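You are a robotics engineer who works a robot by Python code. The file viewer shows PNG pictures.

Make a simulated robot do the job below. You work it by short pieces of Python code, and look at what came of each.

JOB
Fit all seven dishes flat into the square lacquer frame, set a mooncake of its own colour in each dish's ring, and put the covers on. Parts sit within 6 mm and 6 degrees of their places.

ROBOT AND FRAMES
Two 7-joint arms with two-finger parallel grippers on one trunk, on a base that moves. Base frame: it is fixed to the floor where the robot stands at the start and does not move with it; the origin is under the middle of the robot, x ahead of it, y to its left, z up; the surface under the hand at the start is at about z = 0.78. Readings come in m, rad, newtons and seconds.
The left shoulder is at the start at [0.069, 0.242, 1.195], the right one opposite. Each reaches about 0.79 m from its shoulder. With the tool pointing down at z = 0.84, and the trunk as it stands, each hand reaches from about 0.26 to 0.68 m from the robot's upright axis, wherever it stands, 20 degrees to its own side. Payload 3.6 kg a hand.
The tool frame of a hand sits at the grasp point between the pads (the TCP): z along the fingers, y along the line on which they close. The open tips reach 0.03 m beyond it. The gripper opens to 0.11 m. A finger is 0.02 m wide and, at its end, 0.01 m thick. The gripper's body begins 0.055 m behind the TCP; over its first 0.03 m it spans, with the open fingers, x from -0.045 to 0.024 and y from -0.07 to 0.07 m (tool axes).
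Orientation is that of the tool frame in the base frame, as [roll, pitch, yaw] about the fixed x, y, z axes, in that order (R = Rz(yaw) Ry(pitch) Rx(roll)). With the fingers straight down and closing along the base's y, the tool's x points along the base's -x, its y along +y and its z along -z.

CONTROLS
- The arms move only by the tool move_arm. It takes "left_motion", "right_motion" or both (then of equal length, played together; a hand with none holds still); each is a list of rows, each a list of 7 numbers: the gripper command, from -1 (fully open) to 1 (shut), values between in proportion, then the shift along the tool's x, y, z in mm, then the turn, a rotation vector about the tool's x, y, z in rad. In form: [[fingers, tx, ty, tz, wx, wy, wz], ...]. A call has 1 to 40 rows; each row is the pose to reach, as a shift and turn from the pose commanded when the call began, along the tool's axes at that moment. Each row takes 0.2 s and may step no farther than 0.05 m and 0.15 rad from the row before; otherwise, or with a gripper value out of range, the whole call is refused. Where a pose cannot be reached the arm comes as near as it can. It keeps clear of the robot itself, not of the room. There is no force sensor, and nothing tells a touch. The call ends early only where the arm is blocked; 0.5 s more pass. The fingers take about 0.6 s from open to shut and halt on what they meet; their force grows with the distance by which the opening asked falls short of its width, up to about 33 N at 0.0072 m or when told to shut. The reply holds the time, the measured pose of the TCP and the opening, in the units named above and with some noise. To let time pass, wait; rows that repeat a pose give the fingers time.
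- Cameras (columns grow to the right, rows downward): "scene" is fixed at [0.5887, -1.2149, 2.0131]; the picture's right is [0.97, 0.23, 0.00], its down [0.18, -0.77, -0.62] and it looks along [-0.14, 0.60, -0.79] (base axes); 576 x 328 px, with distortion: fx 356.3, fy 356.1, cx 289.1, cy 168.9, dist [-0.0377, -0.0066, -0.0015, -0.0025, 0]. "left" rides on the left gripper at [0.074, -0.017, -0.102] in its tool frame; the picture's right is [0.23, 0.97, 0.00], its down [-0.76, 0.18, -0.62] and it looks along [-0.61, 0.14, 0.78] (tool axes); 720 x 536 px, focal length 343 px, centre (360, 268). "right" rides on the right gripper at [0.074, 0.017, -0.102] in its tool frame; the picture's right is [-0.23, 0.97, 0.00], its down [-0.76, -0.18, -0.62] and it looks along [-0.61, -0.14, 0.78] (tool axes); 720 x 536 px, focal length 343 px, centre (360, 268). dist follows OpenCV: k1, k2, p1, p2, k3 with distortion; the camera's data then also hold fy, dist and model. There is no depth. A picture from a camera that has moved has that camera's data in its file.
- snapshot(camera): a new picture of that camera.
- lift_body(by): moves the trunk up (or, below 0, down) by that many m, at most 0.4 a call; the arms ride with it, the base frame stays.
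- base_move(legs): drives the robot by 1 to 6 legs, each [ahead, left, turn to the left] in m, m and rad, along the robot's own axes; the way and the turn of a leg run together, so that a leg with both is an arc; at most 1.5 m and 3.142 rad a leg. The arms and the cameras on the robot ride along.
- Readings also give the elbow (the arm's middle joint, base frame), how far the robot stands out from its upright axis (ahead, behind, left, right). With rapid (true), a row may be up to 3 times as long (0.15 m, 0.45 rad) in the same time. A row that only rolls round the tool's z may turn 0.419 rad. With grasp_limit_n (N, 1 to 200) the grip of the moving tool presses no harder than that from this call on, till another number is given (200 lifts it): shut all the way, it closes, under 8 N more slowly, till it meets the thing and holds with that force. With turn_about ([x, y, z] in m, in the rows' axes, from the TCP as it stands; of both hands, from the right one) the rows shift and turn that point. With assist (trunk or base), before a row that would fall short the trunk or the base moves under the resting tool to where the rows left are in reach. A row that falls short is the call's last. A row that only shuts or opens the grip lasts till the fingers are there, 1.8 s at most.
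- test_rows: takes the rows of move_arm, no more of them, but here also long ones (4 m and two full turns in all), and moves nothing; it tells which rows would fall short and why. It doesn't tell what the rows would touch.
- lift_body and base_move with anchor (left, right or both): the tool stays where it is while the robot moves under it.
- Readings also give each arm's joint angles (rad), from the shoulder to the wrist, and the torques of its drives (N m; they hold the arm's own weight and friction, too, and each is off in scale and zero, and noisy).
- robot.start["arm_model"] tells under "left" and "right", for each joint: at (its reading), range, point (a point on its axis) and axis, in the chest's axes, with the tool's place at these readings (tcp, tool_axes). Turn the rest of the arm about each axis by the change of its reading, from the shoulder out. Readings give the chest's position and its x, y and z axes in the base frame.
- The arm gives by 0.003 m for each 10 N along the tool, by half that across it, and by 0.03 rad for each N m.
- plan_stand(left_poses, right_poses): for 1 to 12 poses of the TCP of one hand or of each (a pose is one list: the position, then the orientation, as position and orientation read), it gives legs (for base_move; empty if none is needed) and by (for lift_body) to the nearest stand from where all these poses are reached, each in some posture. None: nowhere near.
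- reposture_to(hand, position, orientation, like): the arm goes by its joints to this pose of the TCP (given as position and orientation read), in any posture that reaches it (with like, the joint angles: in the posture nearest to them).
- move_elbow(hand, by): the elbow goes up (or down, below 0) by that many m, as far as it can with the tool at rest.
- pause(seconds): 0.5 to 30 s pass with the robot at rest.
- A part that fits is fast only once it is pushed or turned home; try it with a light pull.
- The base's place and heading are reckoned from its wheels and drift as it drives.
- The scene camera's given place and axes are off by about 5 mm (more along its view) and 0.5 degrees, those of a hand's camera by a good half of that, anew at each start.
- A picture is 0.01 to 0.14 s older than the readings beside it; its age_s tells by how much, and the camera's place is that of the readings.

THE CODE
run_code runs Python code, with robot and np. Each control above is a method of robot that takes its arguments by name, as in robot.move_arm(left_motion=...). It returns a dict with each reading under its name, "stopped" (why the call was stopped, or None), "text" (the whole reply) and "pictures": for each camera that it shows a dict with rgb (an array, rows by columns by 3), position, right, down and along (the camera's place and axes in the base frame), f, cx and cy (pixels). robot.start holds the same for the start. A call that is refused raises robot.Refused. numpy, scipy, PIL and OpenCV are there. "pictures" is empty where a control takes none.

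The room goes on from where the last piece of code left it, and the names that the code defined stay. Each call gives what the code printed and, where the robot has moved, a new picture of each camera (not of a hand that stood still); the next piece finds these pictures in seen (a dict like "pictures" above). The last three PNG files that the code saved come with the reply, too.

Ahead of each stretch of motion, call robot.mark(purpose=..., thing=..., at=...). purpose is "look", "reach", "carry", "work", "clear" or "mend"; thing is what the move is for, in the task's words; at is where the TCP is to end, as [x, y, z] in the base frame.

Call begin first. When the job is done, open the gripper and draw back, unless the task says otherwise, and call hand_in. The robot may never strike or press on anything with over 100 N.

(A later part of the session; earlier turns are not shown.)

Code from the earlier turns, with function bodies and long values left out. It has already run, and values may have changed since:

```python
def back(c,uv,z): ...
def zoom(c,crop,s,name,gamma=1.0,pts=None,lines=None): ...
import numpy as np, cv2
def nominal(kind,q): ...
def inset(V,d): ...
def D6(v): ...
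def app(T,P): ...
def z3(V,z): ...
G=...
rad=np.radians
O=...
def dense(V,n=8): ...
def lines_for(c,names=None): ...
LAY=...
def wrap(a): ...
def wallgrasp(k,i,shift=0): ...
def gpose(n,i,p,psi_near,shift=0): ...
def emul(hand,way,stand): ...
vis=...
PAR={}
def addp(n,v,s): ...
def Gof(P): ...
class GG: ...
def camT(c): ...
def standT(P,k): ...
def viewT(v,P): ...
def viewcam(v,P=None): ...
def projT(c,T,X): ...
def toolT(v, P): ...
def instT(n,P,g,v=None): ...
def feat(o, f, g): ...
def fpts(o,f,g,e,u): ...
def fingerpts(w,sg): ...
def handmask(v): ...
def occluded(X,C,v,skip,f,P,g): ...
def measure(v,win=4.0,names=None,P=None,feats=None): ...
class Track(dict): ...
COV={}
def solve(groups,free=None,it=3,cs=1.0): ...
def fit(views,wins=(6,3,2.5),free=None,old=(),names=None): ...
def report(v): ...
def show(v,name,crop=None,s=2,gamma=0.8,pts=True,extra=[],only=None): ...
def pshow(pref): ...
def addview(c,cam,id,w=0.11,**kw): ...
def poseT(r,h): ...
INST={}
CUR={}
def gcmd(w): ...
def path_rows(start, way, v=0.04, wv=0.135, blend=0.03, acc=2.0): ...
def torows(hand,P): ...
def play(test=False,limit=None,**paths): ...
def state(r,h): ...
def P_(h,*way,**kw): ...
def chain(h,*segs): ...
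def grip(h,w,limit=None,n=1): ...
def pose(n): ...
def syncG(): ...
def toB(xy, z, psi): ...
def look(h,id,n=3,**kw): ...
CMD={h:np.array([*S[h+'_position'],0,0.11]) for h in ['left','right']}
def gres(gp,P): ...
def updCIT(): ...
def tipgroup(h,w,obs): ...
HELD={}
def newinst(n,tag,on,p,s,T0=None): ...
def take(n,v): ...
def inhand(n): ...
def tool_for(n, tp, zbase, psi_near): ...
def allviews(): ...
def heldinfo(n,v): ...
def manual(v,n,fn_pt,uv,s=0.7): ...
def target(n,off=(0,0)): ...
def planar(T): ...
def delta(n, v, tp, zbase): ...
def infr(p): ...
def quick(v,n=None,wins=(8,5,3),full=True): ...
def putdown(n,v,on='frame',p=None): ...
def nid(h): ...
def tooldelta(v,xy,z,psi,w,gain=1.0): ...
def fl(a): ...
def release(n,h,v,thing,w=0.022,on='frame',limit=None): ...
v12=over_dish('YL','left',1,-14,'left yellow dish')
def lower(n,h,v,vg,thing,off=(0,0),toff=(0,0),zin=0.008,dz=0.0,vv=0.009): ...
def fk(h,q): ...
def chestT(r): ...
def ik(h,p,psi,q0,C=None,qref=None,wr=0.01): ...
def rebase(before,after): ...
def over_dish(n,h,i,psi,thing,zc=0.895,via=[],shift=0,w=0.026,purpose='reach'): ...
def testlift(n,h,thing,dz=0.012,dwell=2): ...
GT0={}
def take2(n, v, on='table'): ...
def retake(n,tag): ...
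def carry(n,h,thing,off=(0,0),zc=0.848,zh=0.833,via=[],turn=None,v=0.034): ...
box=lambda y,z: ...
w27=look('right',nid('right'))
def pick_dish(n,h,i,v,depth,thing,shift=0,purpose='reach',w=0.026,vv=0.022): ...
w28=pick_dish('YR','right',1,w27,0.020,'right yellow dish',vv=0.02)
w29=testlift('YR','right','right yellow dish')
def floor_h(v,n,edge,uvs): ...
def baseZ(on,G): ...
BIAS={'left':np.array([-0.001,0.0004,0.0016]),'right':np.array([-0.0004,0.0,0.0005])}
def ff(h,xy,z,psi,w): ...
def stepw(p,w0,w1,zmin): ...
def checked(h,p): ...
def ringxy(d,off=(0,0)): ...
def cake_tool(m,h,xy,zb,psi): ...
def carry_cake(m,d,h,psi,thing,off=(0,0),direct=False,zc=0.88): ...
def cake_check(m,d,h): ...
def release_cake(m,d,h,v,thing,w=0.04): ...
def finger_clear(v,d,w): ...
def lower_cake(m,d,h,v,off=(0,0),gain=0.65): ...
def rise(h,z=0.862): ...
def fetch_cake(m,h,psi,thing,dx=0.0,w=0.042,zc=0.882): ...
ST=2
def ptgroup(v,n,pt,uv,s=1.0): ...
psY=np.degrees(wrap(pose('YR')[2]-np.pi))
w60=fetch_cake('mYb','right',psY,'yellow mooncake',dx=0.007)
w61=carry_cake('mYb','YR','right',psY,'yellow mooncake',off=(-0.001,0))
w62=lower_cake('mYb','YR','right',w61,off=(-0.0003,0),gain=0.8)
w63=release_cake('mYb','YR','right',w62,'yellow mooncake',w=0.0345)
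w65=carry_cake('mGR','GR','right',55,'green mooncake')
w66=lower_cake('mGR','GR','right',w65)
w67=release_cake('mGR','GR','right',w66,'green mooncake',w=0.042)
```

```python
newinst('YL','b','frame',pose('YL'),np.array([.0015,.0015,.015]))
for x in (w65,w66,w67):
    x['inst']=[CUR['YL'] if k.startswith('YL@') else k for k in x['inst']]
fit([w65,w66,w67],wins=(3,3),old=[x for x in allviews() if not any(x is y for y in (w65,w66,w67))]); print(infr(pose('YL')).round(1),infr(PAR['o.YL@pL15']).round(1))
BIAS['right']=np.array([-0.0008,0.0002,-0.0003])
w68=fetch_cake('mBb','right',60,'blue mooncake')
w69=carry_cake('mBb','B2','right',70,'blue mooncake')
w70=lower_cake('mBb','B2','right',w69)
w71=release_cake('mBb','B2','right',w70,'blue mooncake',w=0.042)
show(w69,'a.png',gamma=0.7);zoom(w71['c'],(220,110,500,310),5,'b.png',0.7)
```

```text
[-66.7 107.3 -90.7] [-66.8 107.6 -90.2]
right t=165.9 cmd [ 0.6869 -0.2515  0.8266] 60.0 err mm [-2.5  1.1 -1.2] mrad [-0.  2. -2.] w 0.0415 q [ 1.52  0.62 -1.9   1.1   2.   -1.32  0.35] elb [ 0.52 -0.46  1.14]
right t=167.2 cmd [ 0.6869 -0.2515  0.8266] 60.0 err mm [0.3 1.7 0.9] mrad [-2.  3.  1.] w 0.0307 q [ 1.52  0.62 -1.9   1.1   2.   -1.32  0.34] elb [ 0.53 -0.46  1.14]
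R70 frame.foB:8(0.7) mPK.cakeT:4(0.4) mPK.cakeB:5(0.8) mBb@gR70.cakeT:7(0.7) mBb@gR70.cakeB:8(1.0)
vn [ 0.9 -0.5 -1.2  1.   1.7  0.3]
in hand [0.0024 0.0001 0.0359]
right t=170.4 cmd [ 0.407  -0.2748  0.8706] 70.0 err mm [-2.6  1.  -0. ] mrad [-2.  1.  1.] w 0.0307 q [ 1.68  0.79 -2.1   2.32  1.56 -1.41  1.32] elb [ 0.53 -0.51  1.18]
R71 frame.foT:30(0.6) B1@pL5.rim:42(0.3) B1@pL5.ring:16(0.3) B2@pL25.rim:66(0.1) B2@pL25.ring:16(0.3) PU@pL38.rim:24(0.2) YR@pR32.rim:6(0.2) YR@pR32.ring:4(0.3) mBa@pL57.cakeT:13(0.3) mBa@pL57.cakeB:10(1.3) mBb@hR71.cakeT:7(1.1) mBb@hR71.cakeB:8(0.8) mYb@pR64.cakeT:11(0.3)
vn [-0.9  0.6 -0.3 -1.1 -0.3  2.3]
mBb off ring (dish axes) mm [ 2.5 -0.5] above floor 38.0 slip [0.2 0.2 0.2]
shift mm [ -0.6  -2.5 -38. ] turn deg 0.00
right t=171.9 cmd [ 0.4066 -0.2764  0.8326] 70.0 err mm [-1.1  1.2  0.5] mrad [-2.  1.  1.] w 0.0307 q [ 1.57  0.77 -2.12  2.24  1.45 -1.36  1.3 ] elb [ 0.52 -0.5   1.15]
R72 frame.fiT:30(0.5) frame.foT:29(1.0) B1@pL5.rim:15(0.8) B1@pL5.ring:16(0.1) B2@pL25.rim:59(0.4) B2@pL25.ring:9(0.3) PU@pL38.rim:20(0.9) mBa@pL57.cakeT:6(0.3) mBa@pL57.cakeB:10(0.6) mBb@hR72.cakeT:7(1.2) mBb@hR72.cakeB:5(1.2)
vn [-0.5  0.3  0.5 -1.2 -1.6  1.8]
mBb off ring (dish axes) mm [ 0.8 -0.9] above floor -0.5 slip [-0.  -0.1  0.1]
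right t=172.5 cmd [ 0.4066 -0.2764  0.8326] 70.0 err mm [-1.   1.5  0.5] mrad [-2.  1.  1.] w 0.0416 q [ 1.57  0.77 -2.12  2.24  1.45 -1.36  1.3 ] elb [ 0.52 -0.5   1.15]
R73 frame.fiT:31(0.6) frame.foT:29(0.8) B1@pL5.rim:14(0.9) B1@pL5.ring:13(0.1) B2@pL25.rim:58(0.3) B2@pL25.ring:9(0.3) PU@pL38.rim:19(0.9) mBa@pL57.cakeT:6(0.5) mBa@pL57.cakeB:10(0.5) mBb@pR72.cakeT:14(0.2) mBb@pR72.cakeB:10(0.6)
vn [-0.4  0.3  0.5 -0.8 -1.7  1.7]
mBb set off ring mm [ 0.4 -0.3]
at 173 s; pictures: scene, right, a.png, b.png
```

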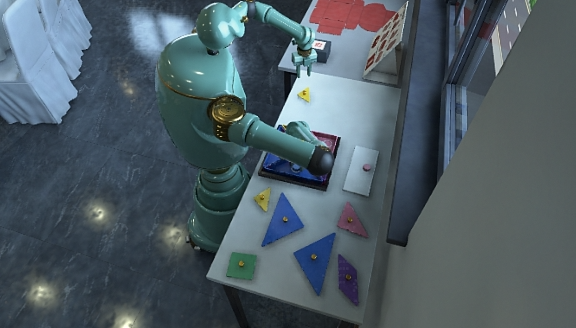

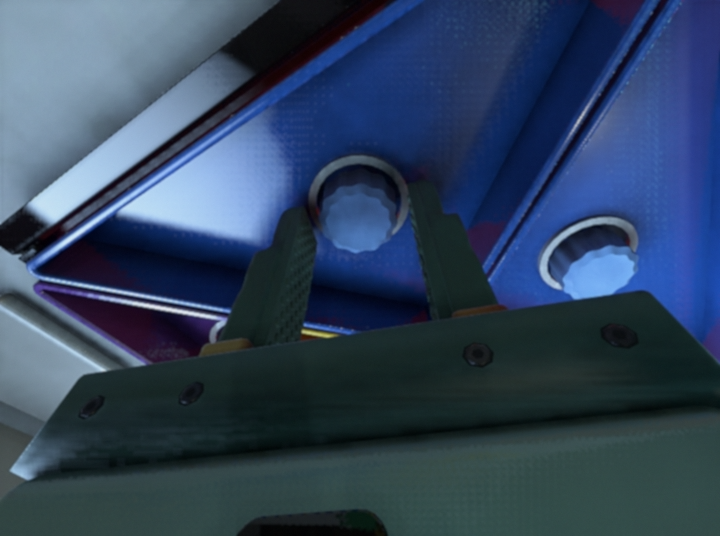

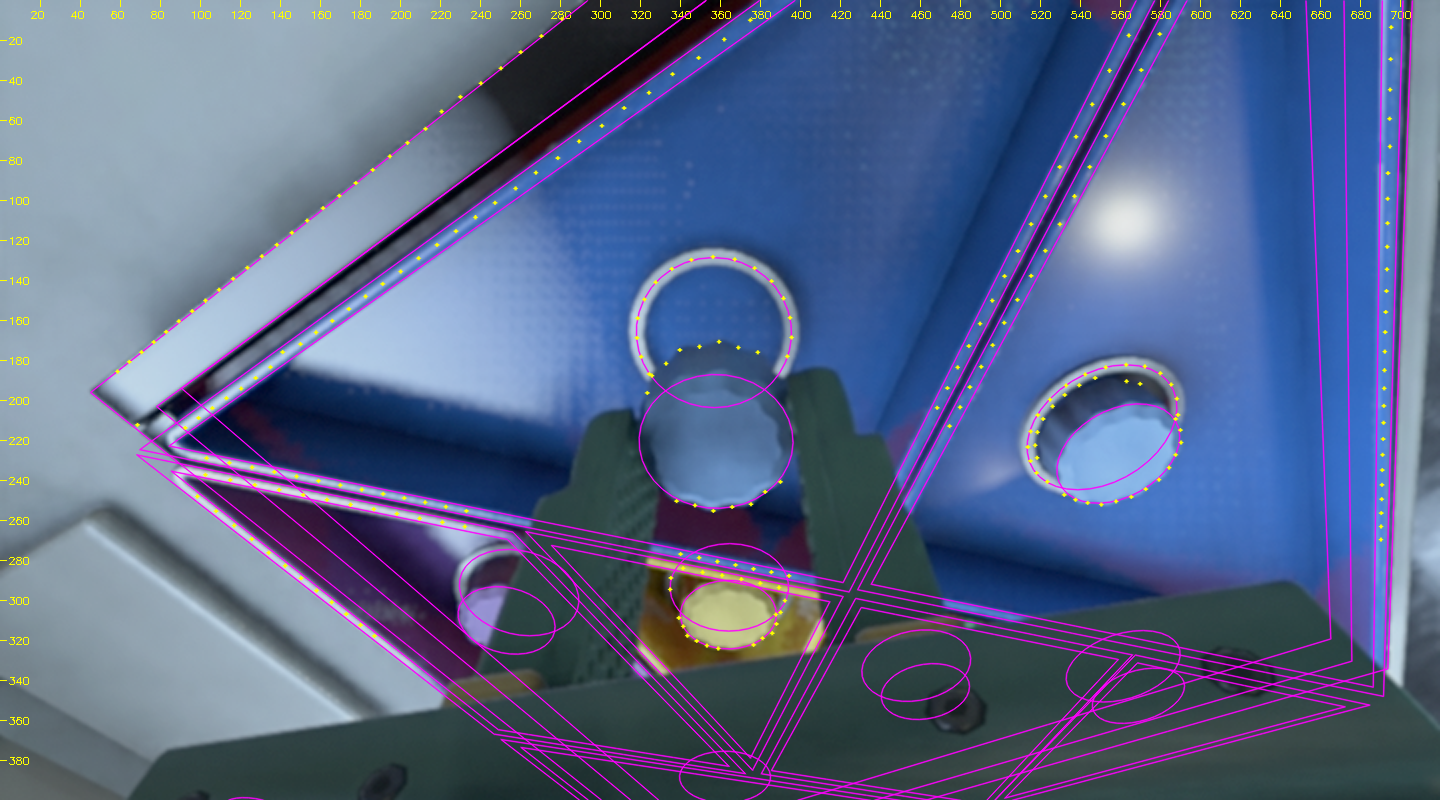

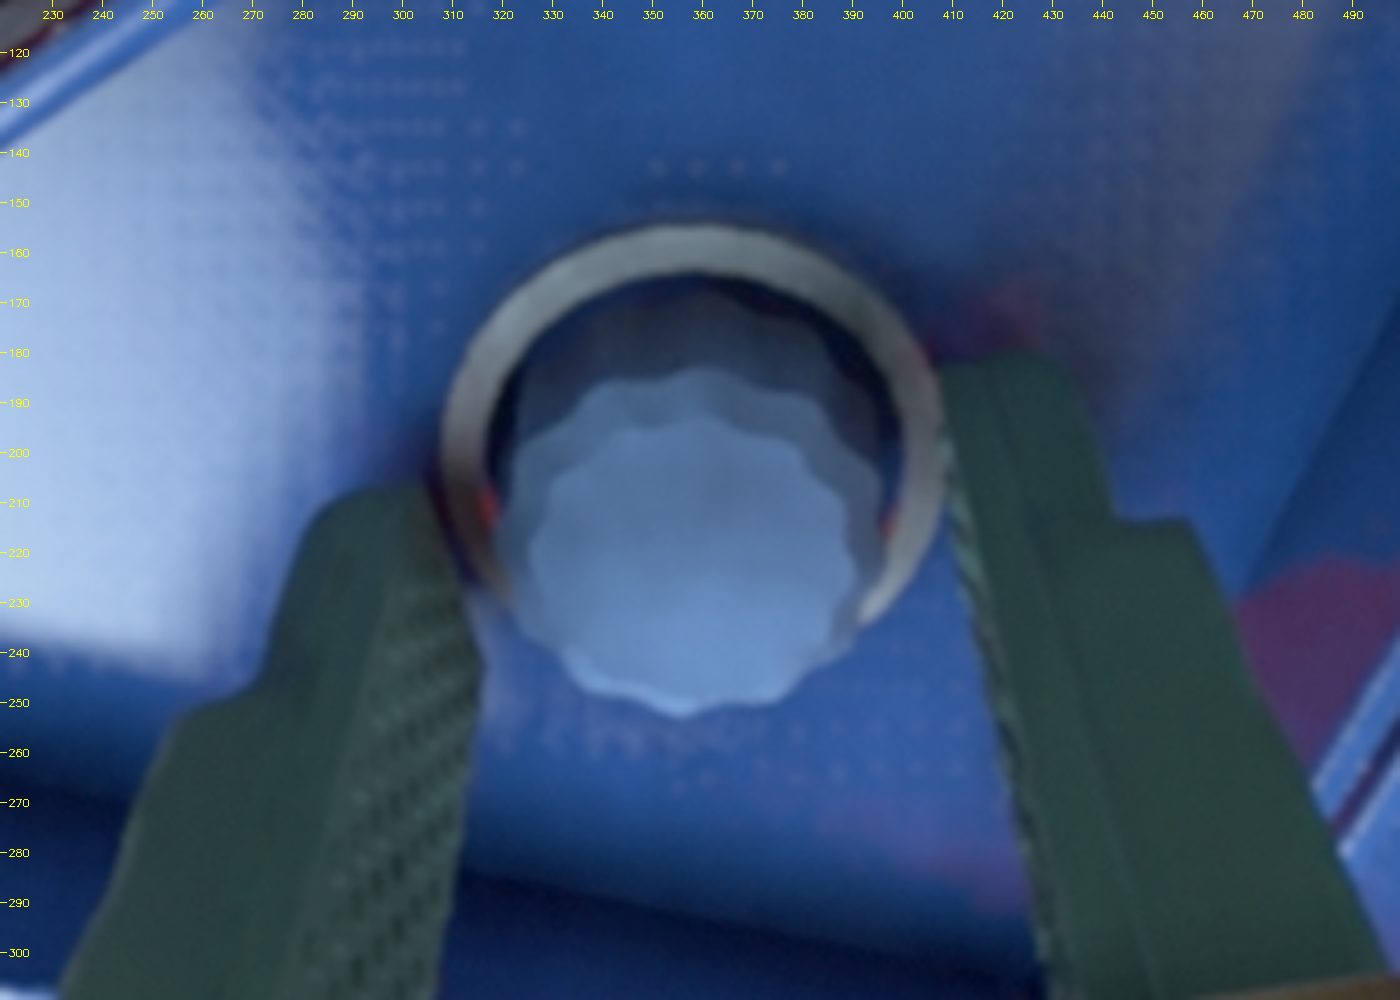

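```python
BIAS['right']=np.array([-0.001,0.0005,0.0003])
w72=fetch_cake('mPK','right',50,'pink mooncake')
w73=carry_cake('mPK','PK','right',43,'pink mooncake')
print(finger_clear(w73,'PK',0.039))
w74=lower_cake('mPK','PK','right',w73)
w75=release_cake('mPK','PK','right',w74,'pink mooncake',w=0.039)
show(w73,'a.png',gamma=0.7);zoom(w75['c'],(220,110,500,310),5,'b.png',0.7)
for n in LAY: print(n,infr(pose(n)).round(1))
for n in O:
    if n[0]=='c': print(n,pose(n).round(4),np.degrees(pose(n)[2]).round(1),COV['o.'+n].round(4))
pshow('G.')
```

```text
right t=176.0 cmd [ 0.6993 -0.2026  0.8258] 50.0 err mm [-1.7  0.4 -0.7] mrad [2. 4. 3.] w 0.0416 q [ 1.5   0.43 -1.88  0.84  2.08 -1.36  0.45] elb [ 0.52 -0.4   1.13]
right t=177.4 cmd [ 0.6993 -0.2026  0.8258] 50.0 err mm [-0.5 -0.3  0.5] mrad [ 3. -0.  3.] w 0.0304 q [ 1.5   0.44 -1.88  0.85  2.08 -1.36  0.45] elb [ 0.52 -0.4   1.13]
R74 mPK@gR74.cakeT:6(0.5) mPK@gR74.cakeB:8(0.8)
vn [ 0.  0. -0. -0.  0.  0.]
in hand [ 0.0023 -0.0003  0.0349]
right t=180.1 cmd [ 0.5123 -0.1058  0.8689] 43.0 err mm [-1.1  0.9  1.7] mrad [4. 5. 1.] w 0.0304 q [ 1.7   0.34 -2.02  1.52  1.96 -1.31  1.32] elb [ 0.52 -0.37  1.19]
R75 frame.foT:21(0.4) PK@pL45.rim:55(0.6) PK@pL45.ring:15(0.2) GR@pL10.rim:16(0.5) PU@pL38.rim:25(0.2) PU@pL38.ring:7(0.2) YR@pR32.rim:9(0.3) mPU@pL49.cakeT:7(0.8) mPU@pL49.cakeB:2(0.7) mPK@hR75.cakeT:6(0.7) mPK@hR75.cakeB:7(1.0)
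vn [ 0.2 -0.9 -0.3  0.3  0.4 -0.7]
mPK off ring (dish axes) mm [1.4 0.4] above floor 38.0 slip [0.1 0.3 0.1]
[ 4.4 28.1  4.8]
shift mm [ -0.8  -1.3 -38. ] turn deg 0.00
right t=181.5 cmd [ 0.5118 -0.1066  0.8309] 43.0 err mm [-1.1  1.1  0.6] mrad [ 3. -1.  1.] w 0.0304 q [ 1.62  0.31 -2.04  1.46  1.88 -1.25  1.3 ] elb [ 0.52 -0.36  1.16]
R76 PK@pL45.rim:53(0.3) PK@pL45.ring:7(0.2) GR@pL10.rim:16(0.8) PU@pL38.rim:21(0.2) PU@pL38.ring:7(0.3) YR@pR32.rim:10(0.5) mPU@pL49.cakeB:2(0.8) mPK@hR76.cakeT:3(1.3) mPK@hR76.cakeB:7(0.8)
vn [ 1.1 -1.  -0.8  0.6  1.1  0.6]
mPK off ring (dish axes) mm [-1.4 -0.8] above floor -0.1 slip [-0.3 -2.   0. ]
right t=182.2 cmd [ 0.5118 -0.1066  0.8309] 43.0 err mm [-1.3  1.5  0.5] mrad [ 3. -1.  1.] w 0.0392 q [ 1.62  0.31 -2.04  1.46  1.88 -1.26  1.3 ] elb [ 0.51 -0.36  1.16]
R77 PK@pL45.rim:54(0.3) PK@pL45.ring:10(0.4) GR@pL10.rim:16(0.7) PU@pL38.rim:21(0.2) PU@pL38.ring:7(0.3) YR@pR32.rim:10(0.5) mPU@pL49.cakeB:2(0.8) mPK@pR76.cakeT:4(1.7) mPK@pR76.cakeB:9(0.6)
vn [ 1.  -0.9 -0.7  0.6  0.8  0.3]
mPK set off ring mm [-1.5  1.2]
B1 [-80.   -0.1   0.1]
B2 [  0.3 -77.9  90.2]
PK [96.9 96.5 45.1]
GR [ -0.5  68.9 -45.2]
YL [-66.7 107.5 -90.7]
YR [ 40.2   0.4 179.8]
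PU [102.7 -33.   -0.3]
cYL [0.3338 0.2156 3.3737] 193.3 [0.0002 0.0003 0.0018]
cYR [ 0.3003 -0.4513  3.2664] 187.2 [0.0003 0.0003 0.0024]
cB1 [ 0.4176 -0.5305 -0.0561] -3.2 [0.0004 0.0004 0.0021]
cB2 [ 0.5536 -0.6552  3.0848] 176.7 [0.0006 0.0005 0.0033]
cGR [ 0.3094 -0.7424  0.1088] 6.2 [0.0005 0.0004 0.0041]
cPK [ 0.6593 -0.4744 -2.5451] -145.8 [0.0004 0.0004 0.0019]
cPU [ 0.6875 -0.71    0.1651] 9.5 [0.0029 0.0031 0.0127]
q 67.57(0.06); d 2.65(0.03); t 3.00(0.00); H 29.21(0.09); hf 5.85(0.09); rr 19.87(0.01); zt 782.19(0.26); Fi 137.46(0.07); Fw 11.19(0.05); Fh 22.79(0.13); Ff 12.08(0.11); cd 1.41(0.07); ch 7.05(0.20); kr 5.96(0.11); kh 18.00(0.23); mr 15.52(0.04); mh 14.35(0.11); tray 9.25(0.16); ct 1.64(0.23); plug 4.00(2.00); kR 8.62(0.16);
at 182 s; pictures: scene, right, a.png, b.png
```

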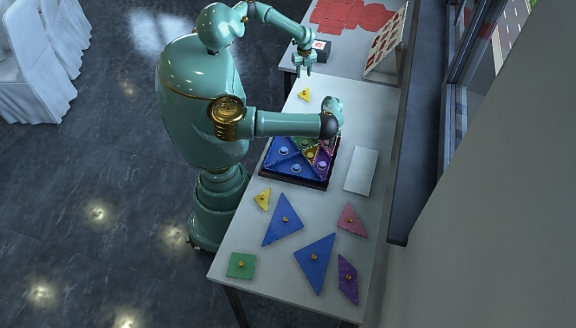

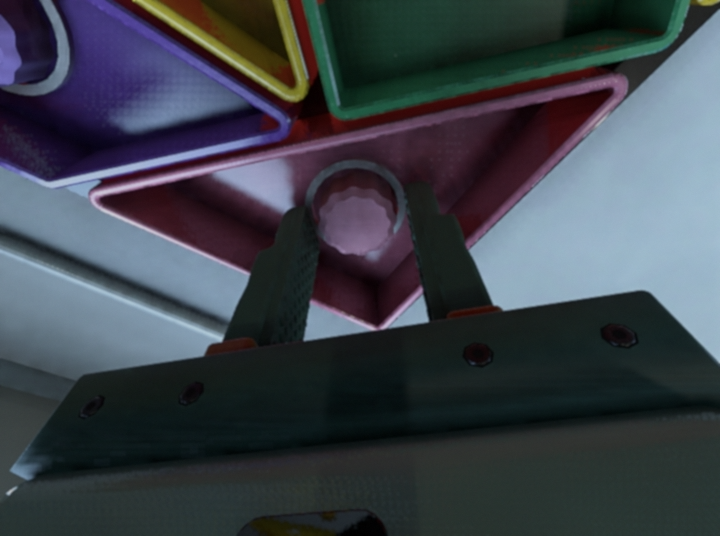

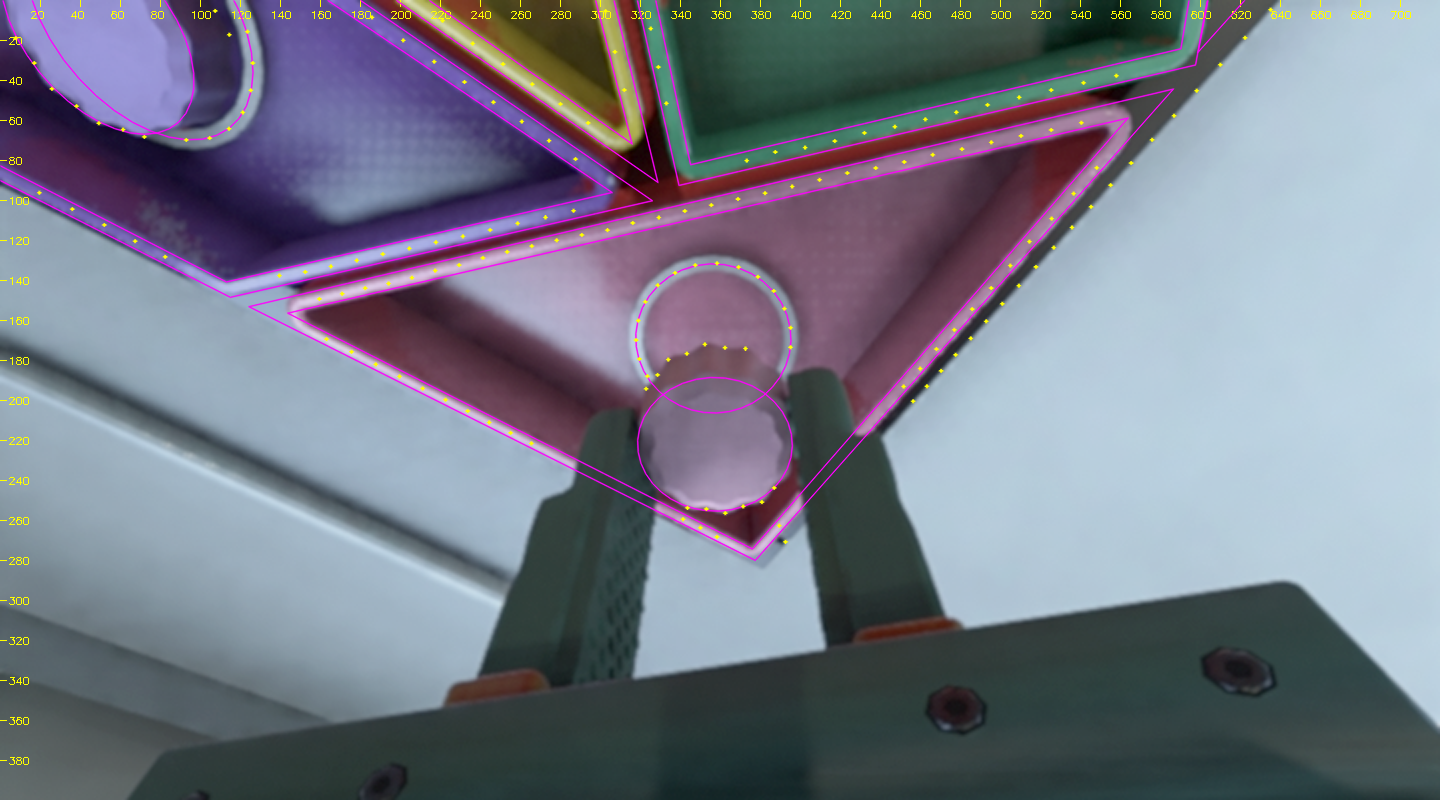

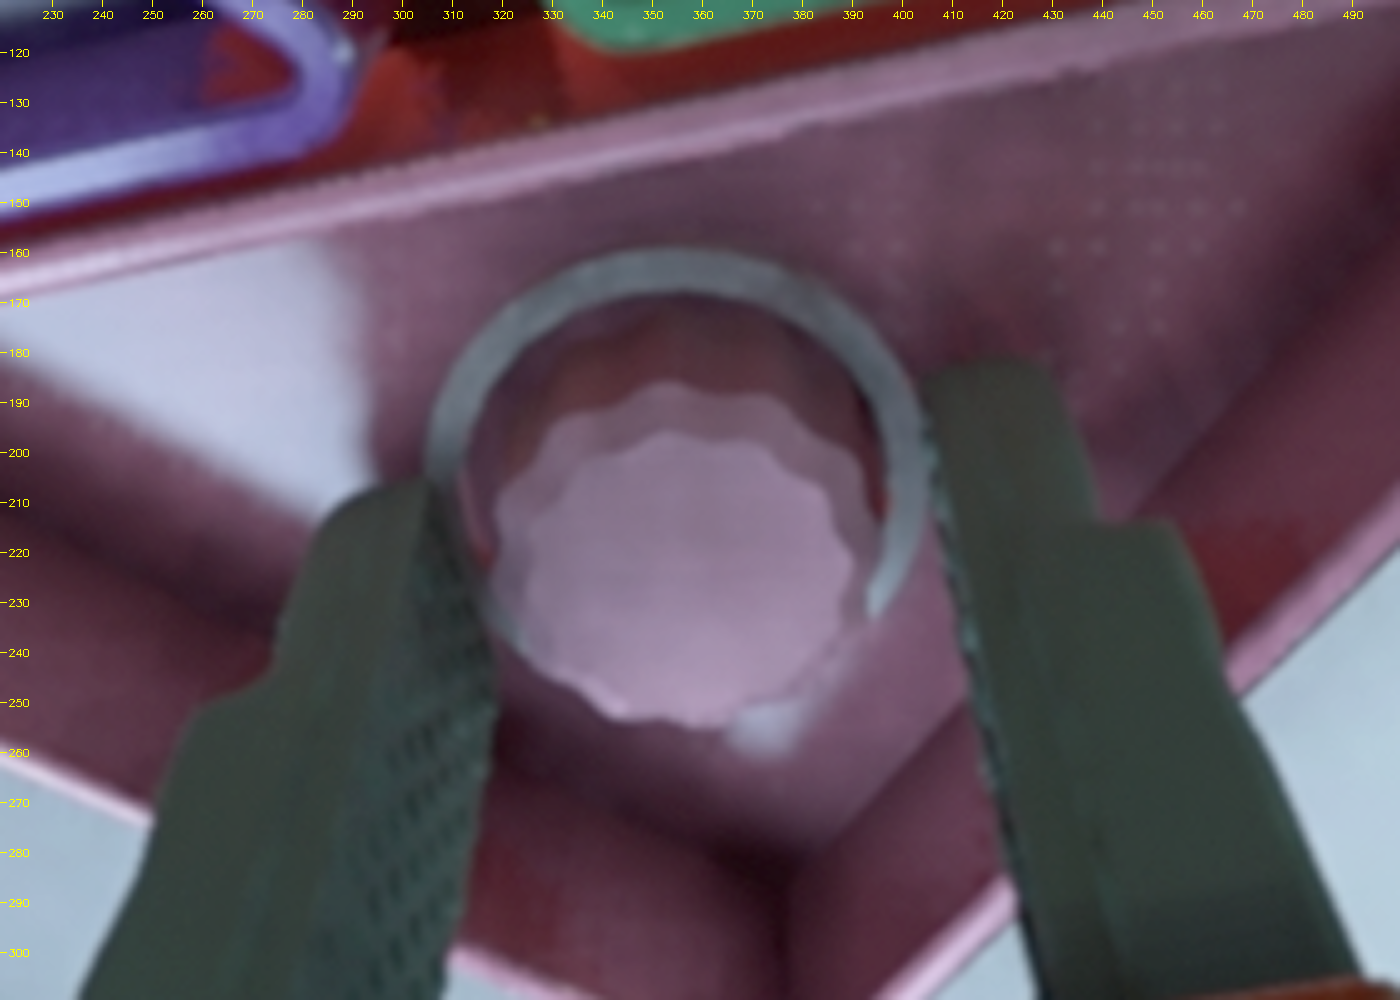

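```python
syncG()
def path_over(h,xy,psi,w,zh=0.868,zc=0.885):
    e=ff(h,xy,zh,rad(psi),w); R=rise(h); s=R[-1] if len(R) else CMD[h]
    c=s.copy(); c[2]=max(zc,c[2]); ov=e.copy(); ov[2]=zc
    p=np.r_[R,path_rows(s,[c,ov,e],blend=0.02,acc=1.6)]
    return stepw(p,CMD[h][4],w,0.86)
pr=checked('right',path_over('right',pose('cPU')[:2],40,0.034))
robot.mark(purpose='reach',thing='purple cover',at=[*map(float,pose('cPU')[:2]),0.822]); play(right=pr)
ZK=lambda:G['zt']+G['ch']+0.003+0.03
v76=look('left',nid('left')); quick(v76,'cYL',full=False)
e=tooldelta(v76,pose('cYL')[:2],ZK(),rad(-60),0.034,0.7); m=e+[0,0,0.035,0,0]
pl=P_('left',m,e,v=0.024,blend=0.01); pl[:,4]=0.034
robot.mark(purpose='reach',thing='yellow cover',at=fl(e)); play(left=pl)
v77=look('left',nid('left'))
grip('left',0.0,limit=200)
v78=look('left',nid('left')); quick(v77,'cYL',full=False); take2('cYL',v78)
w76=look('right',nid('right'))
show(v77,'a.png',(240,60,540,340),5);show(v78,'b.png',(240,60,540,340),5); show(w76,'c.png',pts=False,gamma=0.6)
```

```text
right t=186.8 cmd [ 0.6909 -0.7131  0.8681] 40.0 err mm [-0.1  0.4 -1.4] mrad [ 4.  4. -0.] w 0.0344 q [ 1.57  1.42 -2.    0.96  2.27 -1.31 -0.35] elb [ 0.43 -0.68  1.18]
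L78 cYL.covT:33(0.1) cYL.covB:13(0.1) cYL.knobT:7(0.3) cYL.knobB:6(1.5)
vn [ 0.  -0.1  0.2  0.2 -0.1 -0.1]
tool shift [   6.    -1.2 -108.1] -0.03 servo part [ 1.7  2.1 -0.7  3.7]
left t=189.1 cmd [0.3365 0.2143 0.8219] -59.9 err mm [-1.4 -1.7  1.7] mrad [ 3. -5.  0.] w 0.0345 q [ 1.45  0.78 -1.8   1.52  1.78 -1.37 -0.39] elb [0.07 0.26 1.13]
left t=190.1 cmd [0.3365 0.2143 0.8219] -59.9 err mm [-1.1 -1.5  1.6] mrad [ 4. -4. -1.] w 0.016 q [ 1.45  0.78 -1.8   1.52  1.78 -1.37 -0.39] elb [0.07 0.26 1.13]
L79 cYL.covT:18(0.1) cYL.covB:13(0.4) cYL.knobT:7(0.2) cYL.knobB:5(1.5)
vn [ 0.   0.3 -0.3 -0.2  0.   0. ]
L80 cYL@gL80.covT:11(0.2) cYL@gL80.covB:13(0.3) cYL@gL80.knobB:3(1.2)
vn [ 0.   0.3 -0.4 -0.3  0.1  0.1]
in hand [ 0.0005 -0.0002  0.0395]
at 190 s; pictures: scene, right, left, a.png, b.png, c.png
```

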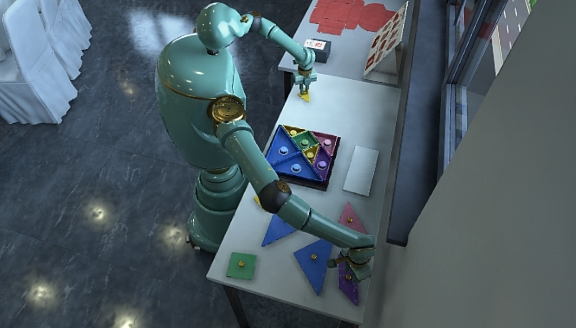

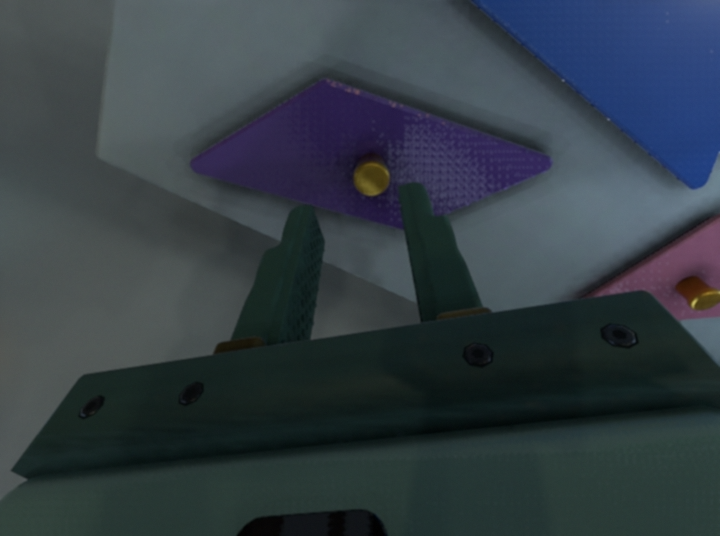

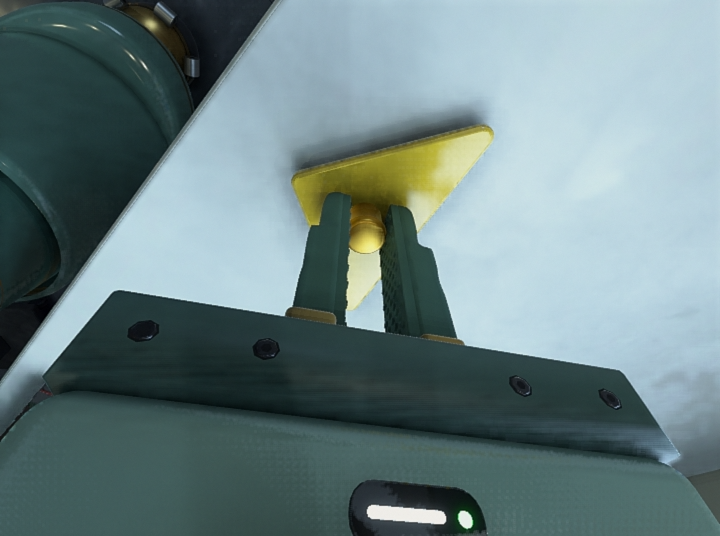

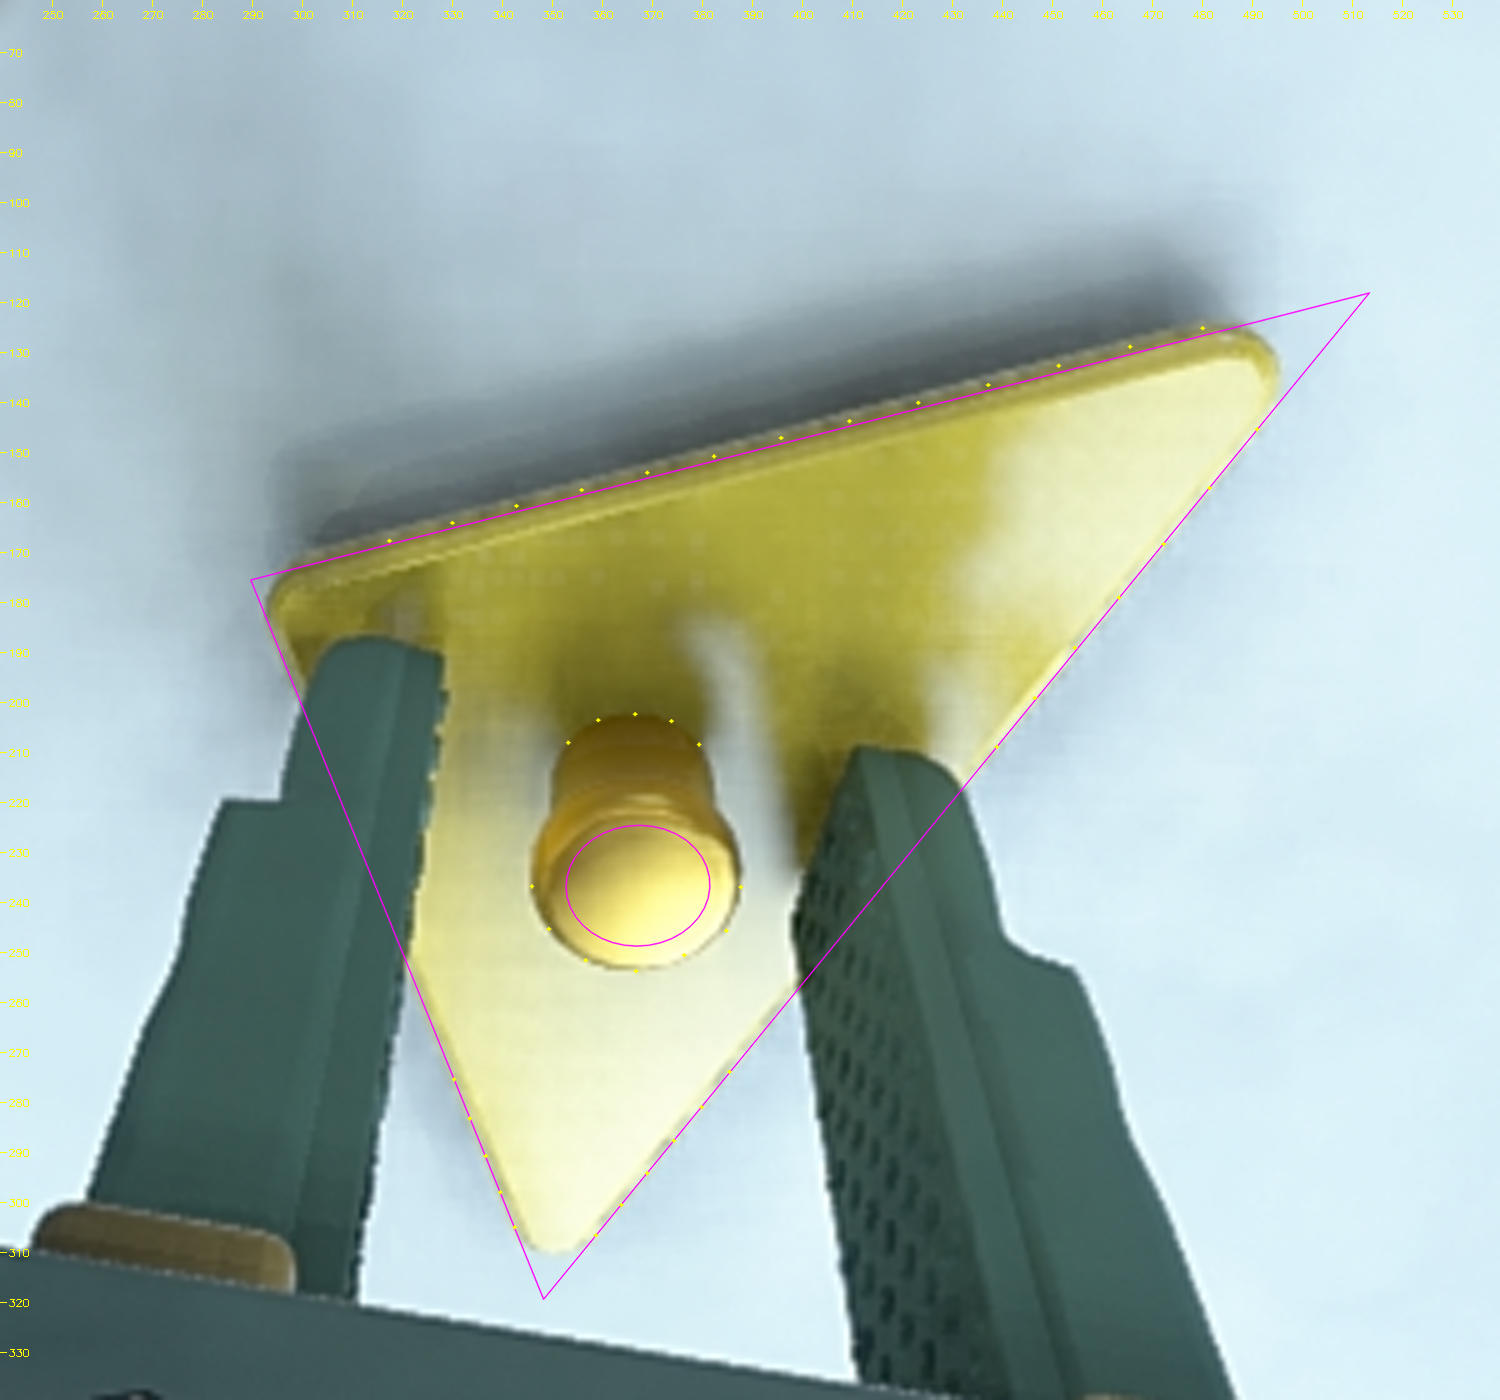

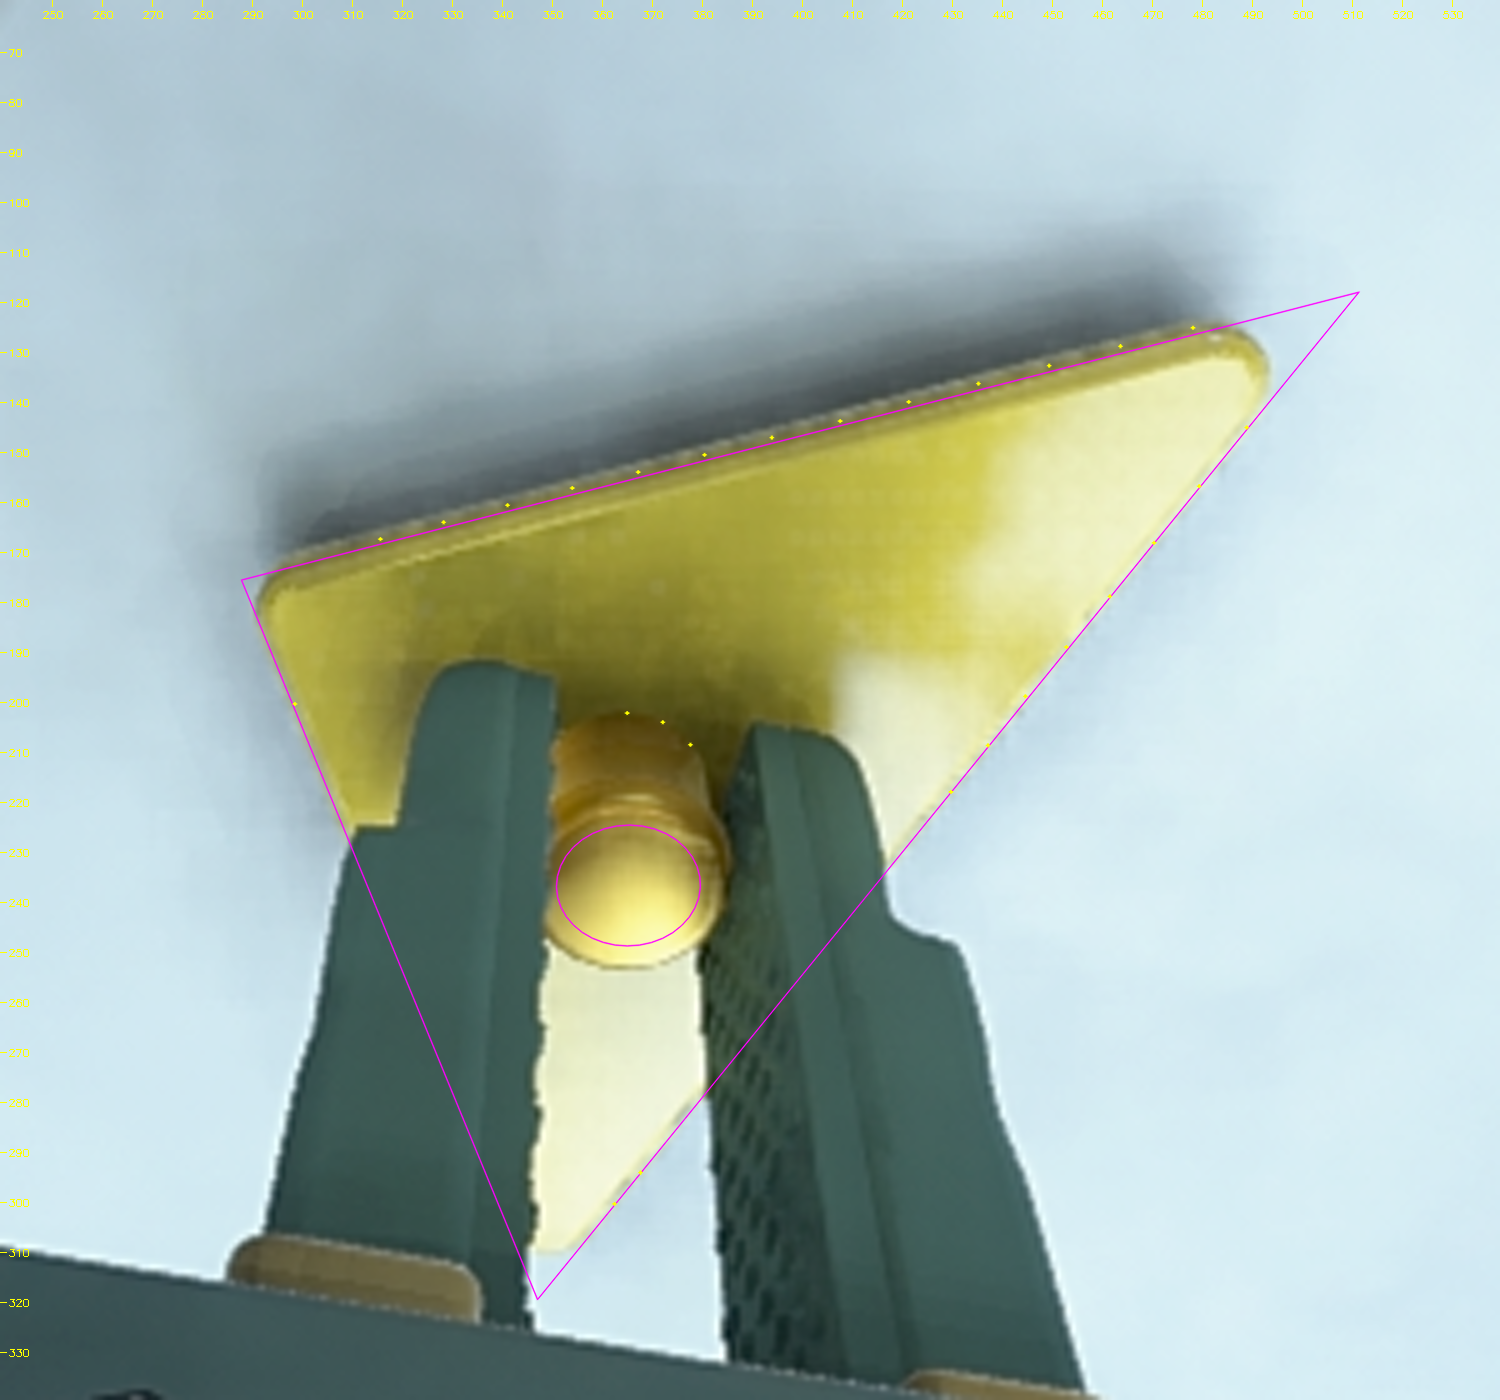

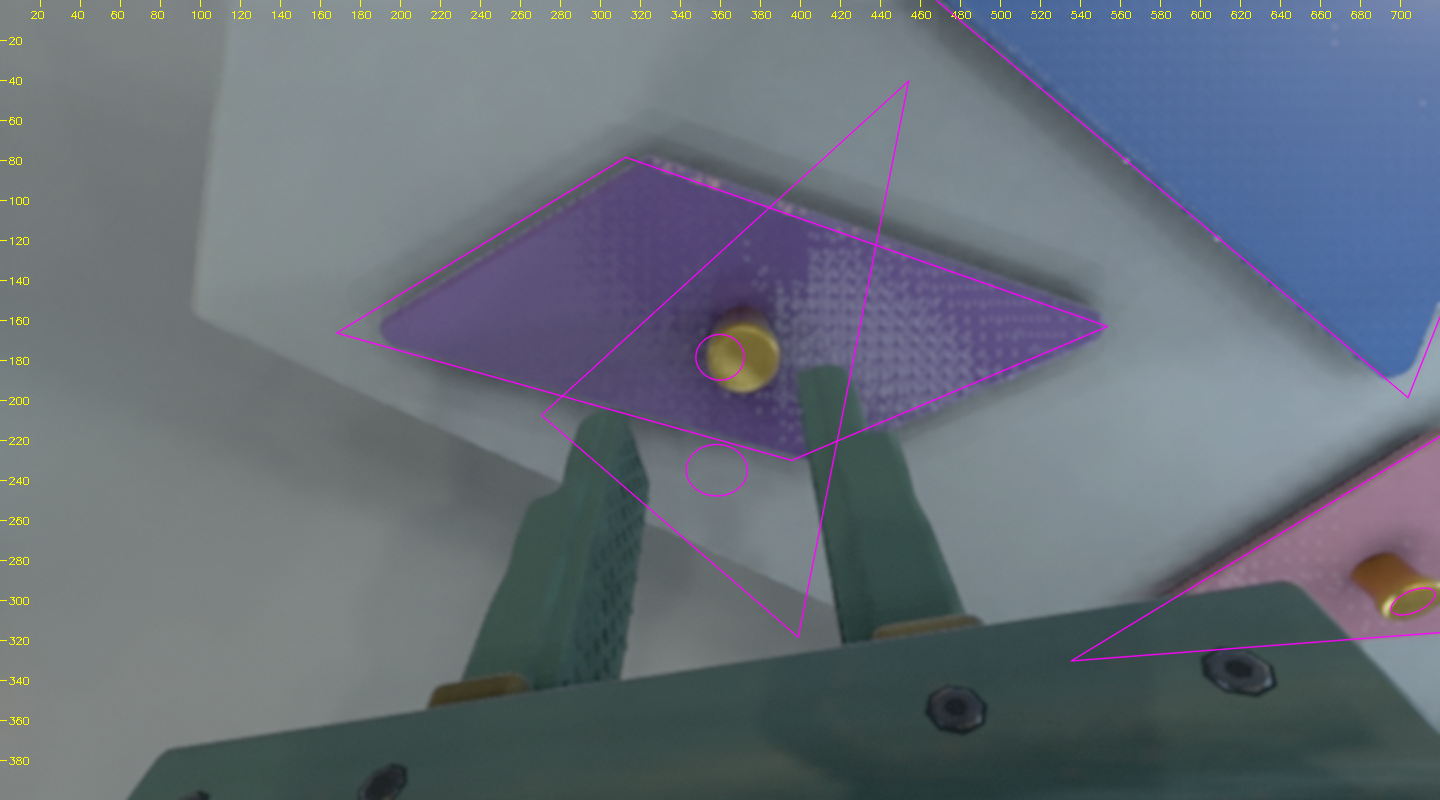

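```python
addp('G.cb',0.008,0.0015); addp('G.kr',0.0068,0.001)
exec(vis[vis.index('def feat'):vis.index('FEATS=')].replace("if f=='knobT': return g['kr']","if f=='knobT': return g['kR']").replace("if f=='knobB': return g['kr'],g['ch']","if f=='knobB': return g['kr'],g['cb']"))
_look=look
def look(h,id,n=3,**kw):
    v=_look(h,id,n,**kw); other=[CUR[x] for k,x in HELD.items() if k!=h]
    v['inst']=[k for k in v['inst'] if k not in other]; return v
w76['inst']=[k for k in w76['inst'] if INST[k]['on']!='hand']
p=back(viewcam(w76),(371.5,178),G['zt']+0.025)[0]; PAR['o.cPU'][:2]=p[:2]
quick(w76,'cPU',wins=(5,3)); fit([v77,v76,w76,v12,w28,w29,w27],wins=(3,3),old=[x for x in allviews() if not any(x is y for y in (v77,v76,w76,v12,w28,w29,w27))]); pshow('G.')
take2('cYL',v78)
ZR=lambda:G['zt']+G['Ff']+G['H']
def cover_target(c,d,v=None):
    p=pose(d).copy(); p[2]+=COVROT.get(c,0); return p
COVROT={}
def cover_state(c,d,v):
    T=instT(CUR[c],PAR,Gof(PAR),v); p=cover_target(c,d); V=z3(inset(nominal(O[c]['k'],G['q']),0.005),0); q=planar(T)
    print(c,'off dish mm',((q[:2]-p[:2])*1000).round(1),'deg %.2f'%np.degrees(wrap(q[2]-p[2])),'underside above rim at corners',((app(T,V)[:,2]-ZR())*1000).round(1),'slip',(PAR['o.'+CUR[c]]*1000).round(1)); return T
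def carry_cover(c,d,h,thing,turn,zc=0.845,gap=0.005,via=[]):
    syncG(); c0=CMD[h].copy(); sy=PAR['st%d'%ST][2]
    b,zb,pb=tool_for(c,cover_target(c,d),ZR()+gap,c0[3]+sy+rad(turn)); e=ff(h,b,zb,pb,0); up=c0.copy(); up[2]=e[2]+zc-ZR()-gap; ov=e.copy(); ov[2]=up[2]
    st=[c0,c0+[0,0,0.002,0,0],c0+[0,0,0.008,0,0]]
    p=checked(h,np.r_[st,path_rows(st[-1],[up,*via,ov,e+[0,0,0.003,0,0]],v=0.036,blend=0.016,acc=2.5),[e]])
    robot.mark(purpose='carry',thing=thing,at=fl(e-[0,0,gap+0.004,0,0])); r=play(**{h:p})
    if r[h+'_width']<0.008: raise RuntimeError('lost')
    i=nid(h); retake(c,i); x=look(h,i); quick(x,c); cover_state(c,d,x); return x
v79=carry_cover('cYL','YL','left','yellow cover',73)
show(v79,'a.png',gamma=0.7); zoom(v79['c'],(200,40,560,340),4,'b.png',0.7)
```

```text
R81 cB2.covT:3(0.5) cB2.covB:31(0.2) cPK.covB:13(0.1) cPU.covT:26(0.3) cPU.covB:34(0.3) cPU.knobT:5(0.6) cPU.knobB:6(0.4)
vn [ 0.9  0.2  0.8 -0.5  2.3  1.3]
q 67.63(0.06); d 2.67(0.03); t 3.00(0.00); H 29.21(0.09); hf 5.84(0.09); rr 19.88(0.01); zt 782.19(0.26); Fi 137.56(0.07); Fw 11.20(0.05); Fh 22.82(0.13); Ff 12.13(0.11); cd 1.35(0.06); ch 6.85(0.20); kr 7.06(0.14); kh 18.07(0.22); mr 15.53(0.04); mh 14.36(0.11); tray 9.28(0.16); ct 1.40(0.24); plug 4.00(2.00); kR 8.68(0.13); cb 8.76(0.29); 
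L80 cYL@gL80.covT:11(0.2) cYL@gL80.covB:13(0.2) cYL@gL80.knobB:3(0.8)
vn [ 0.   0.2 -0.3 -0.2  0.1  0. ]
in hand [ 0.0004 -0.0002  0.0396]
left t=194.0 cmd [ 0.3486 -0.0884  0.8667] 13.4 err mm [-1.8 -1.2 -0.3] mrad [ 3. -1. -0.] w 0.016 q [ 1.63  0.19 -1.98  1.87  1.77 -1.41  1.84] elb [0.23 0.15 1.17]
L82 frame.foT:15(1.0) B1@pL5.rim:49(0.4) B1@pL5.ring:8(0.2) B2@pL25.rim:18(0.4) GR@pL10.rim:20(0.6) GR@pL10.ring:11(0.2) YL@b.rim:12(0.5) YR@pR32.rim:16(0.2) cYL@hL82.covT:11(0.4) cYL@hL82.covB:13(0.2) cYL@hL82.knobB:3(0.8) mBa@pL57.cakeT:10(0.5) mBa@pL57.cakeB:2(1.4) mYb@pR64.cakeT:8(0.5) mGR@pR68.cakeT:8(0.3) mGR@pR68.cakeB:8(0.5)
vn [-0.9  0.8  1.2  0.7 -0.5  0.7]
cYL off dish mm [ 1.5 -0.8] deg -0.22 underside above rim at corners [2.8 3.3 2.4] slip [ 0.5 -0.2 -0.1  1.7  0.4  4.7]
at 194 s; pictures: scene, left, a.png, b.png
```

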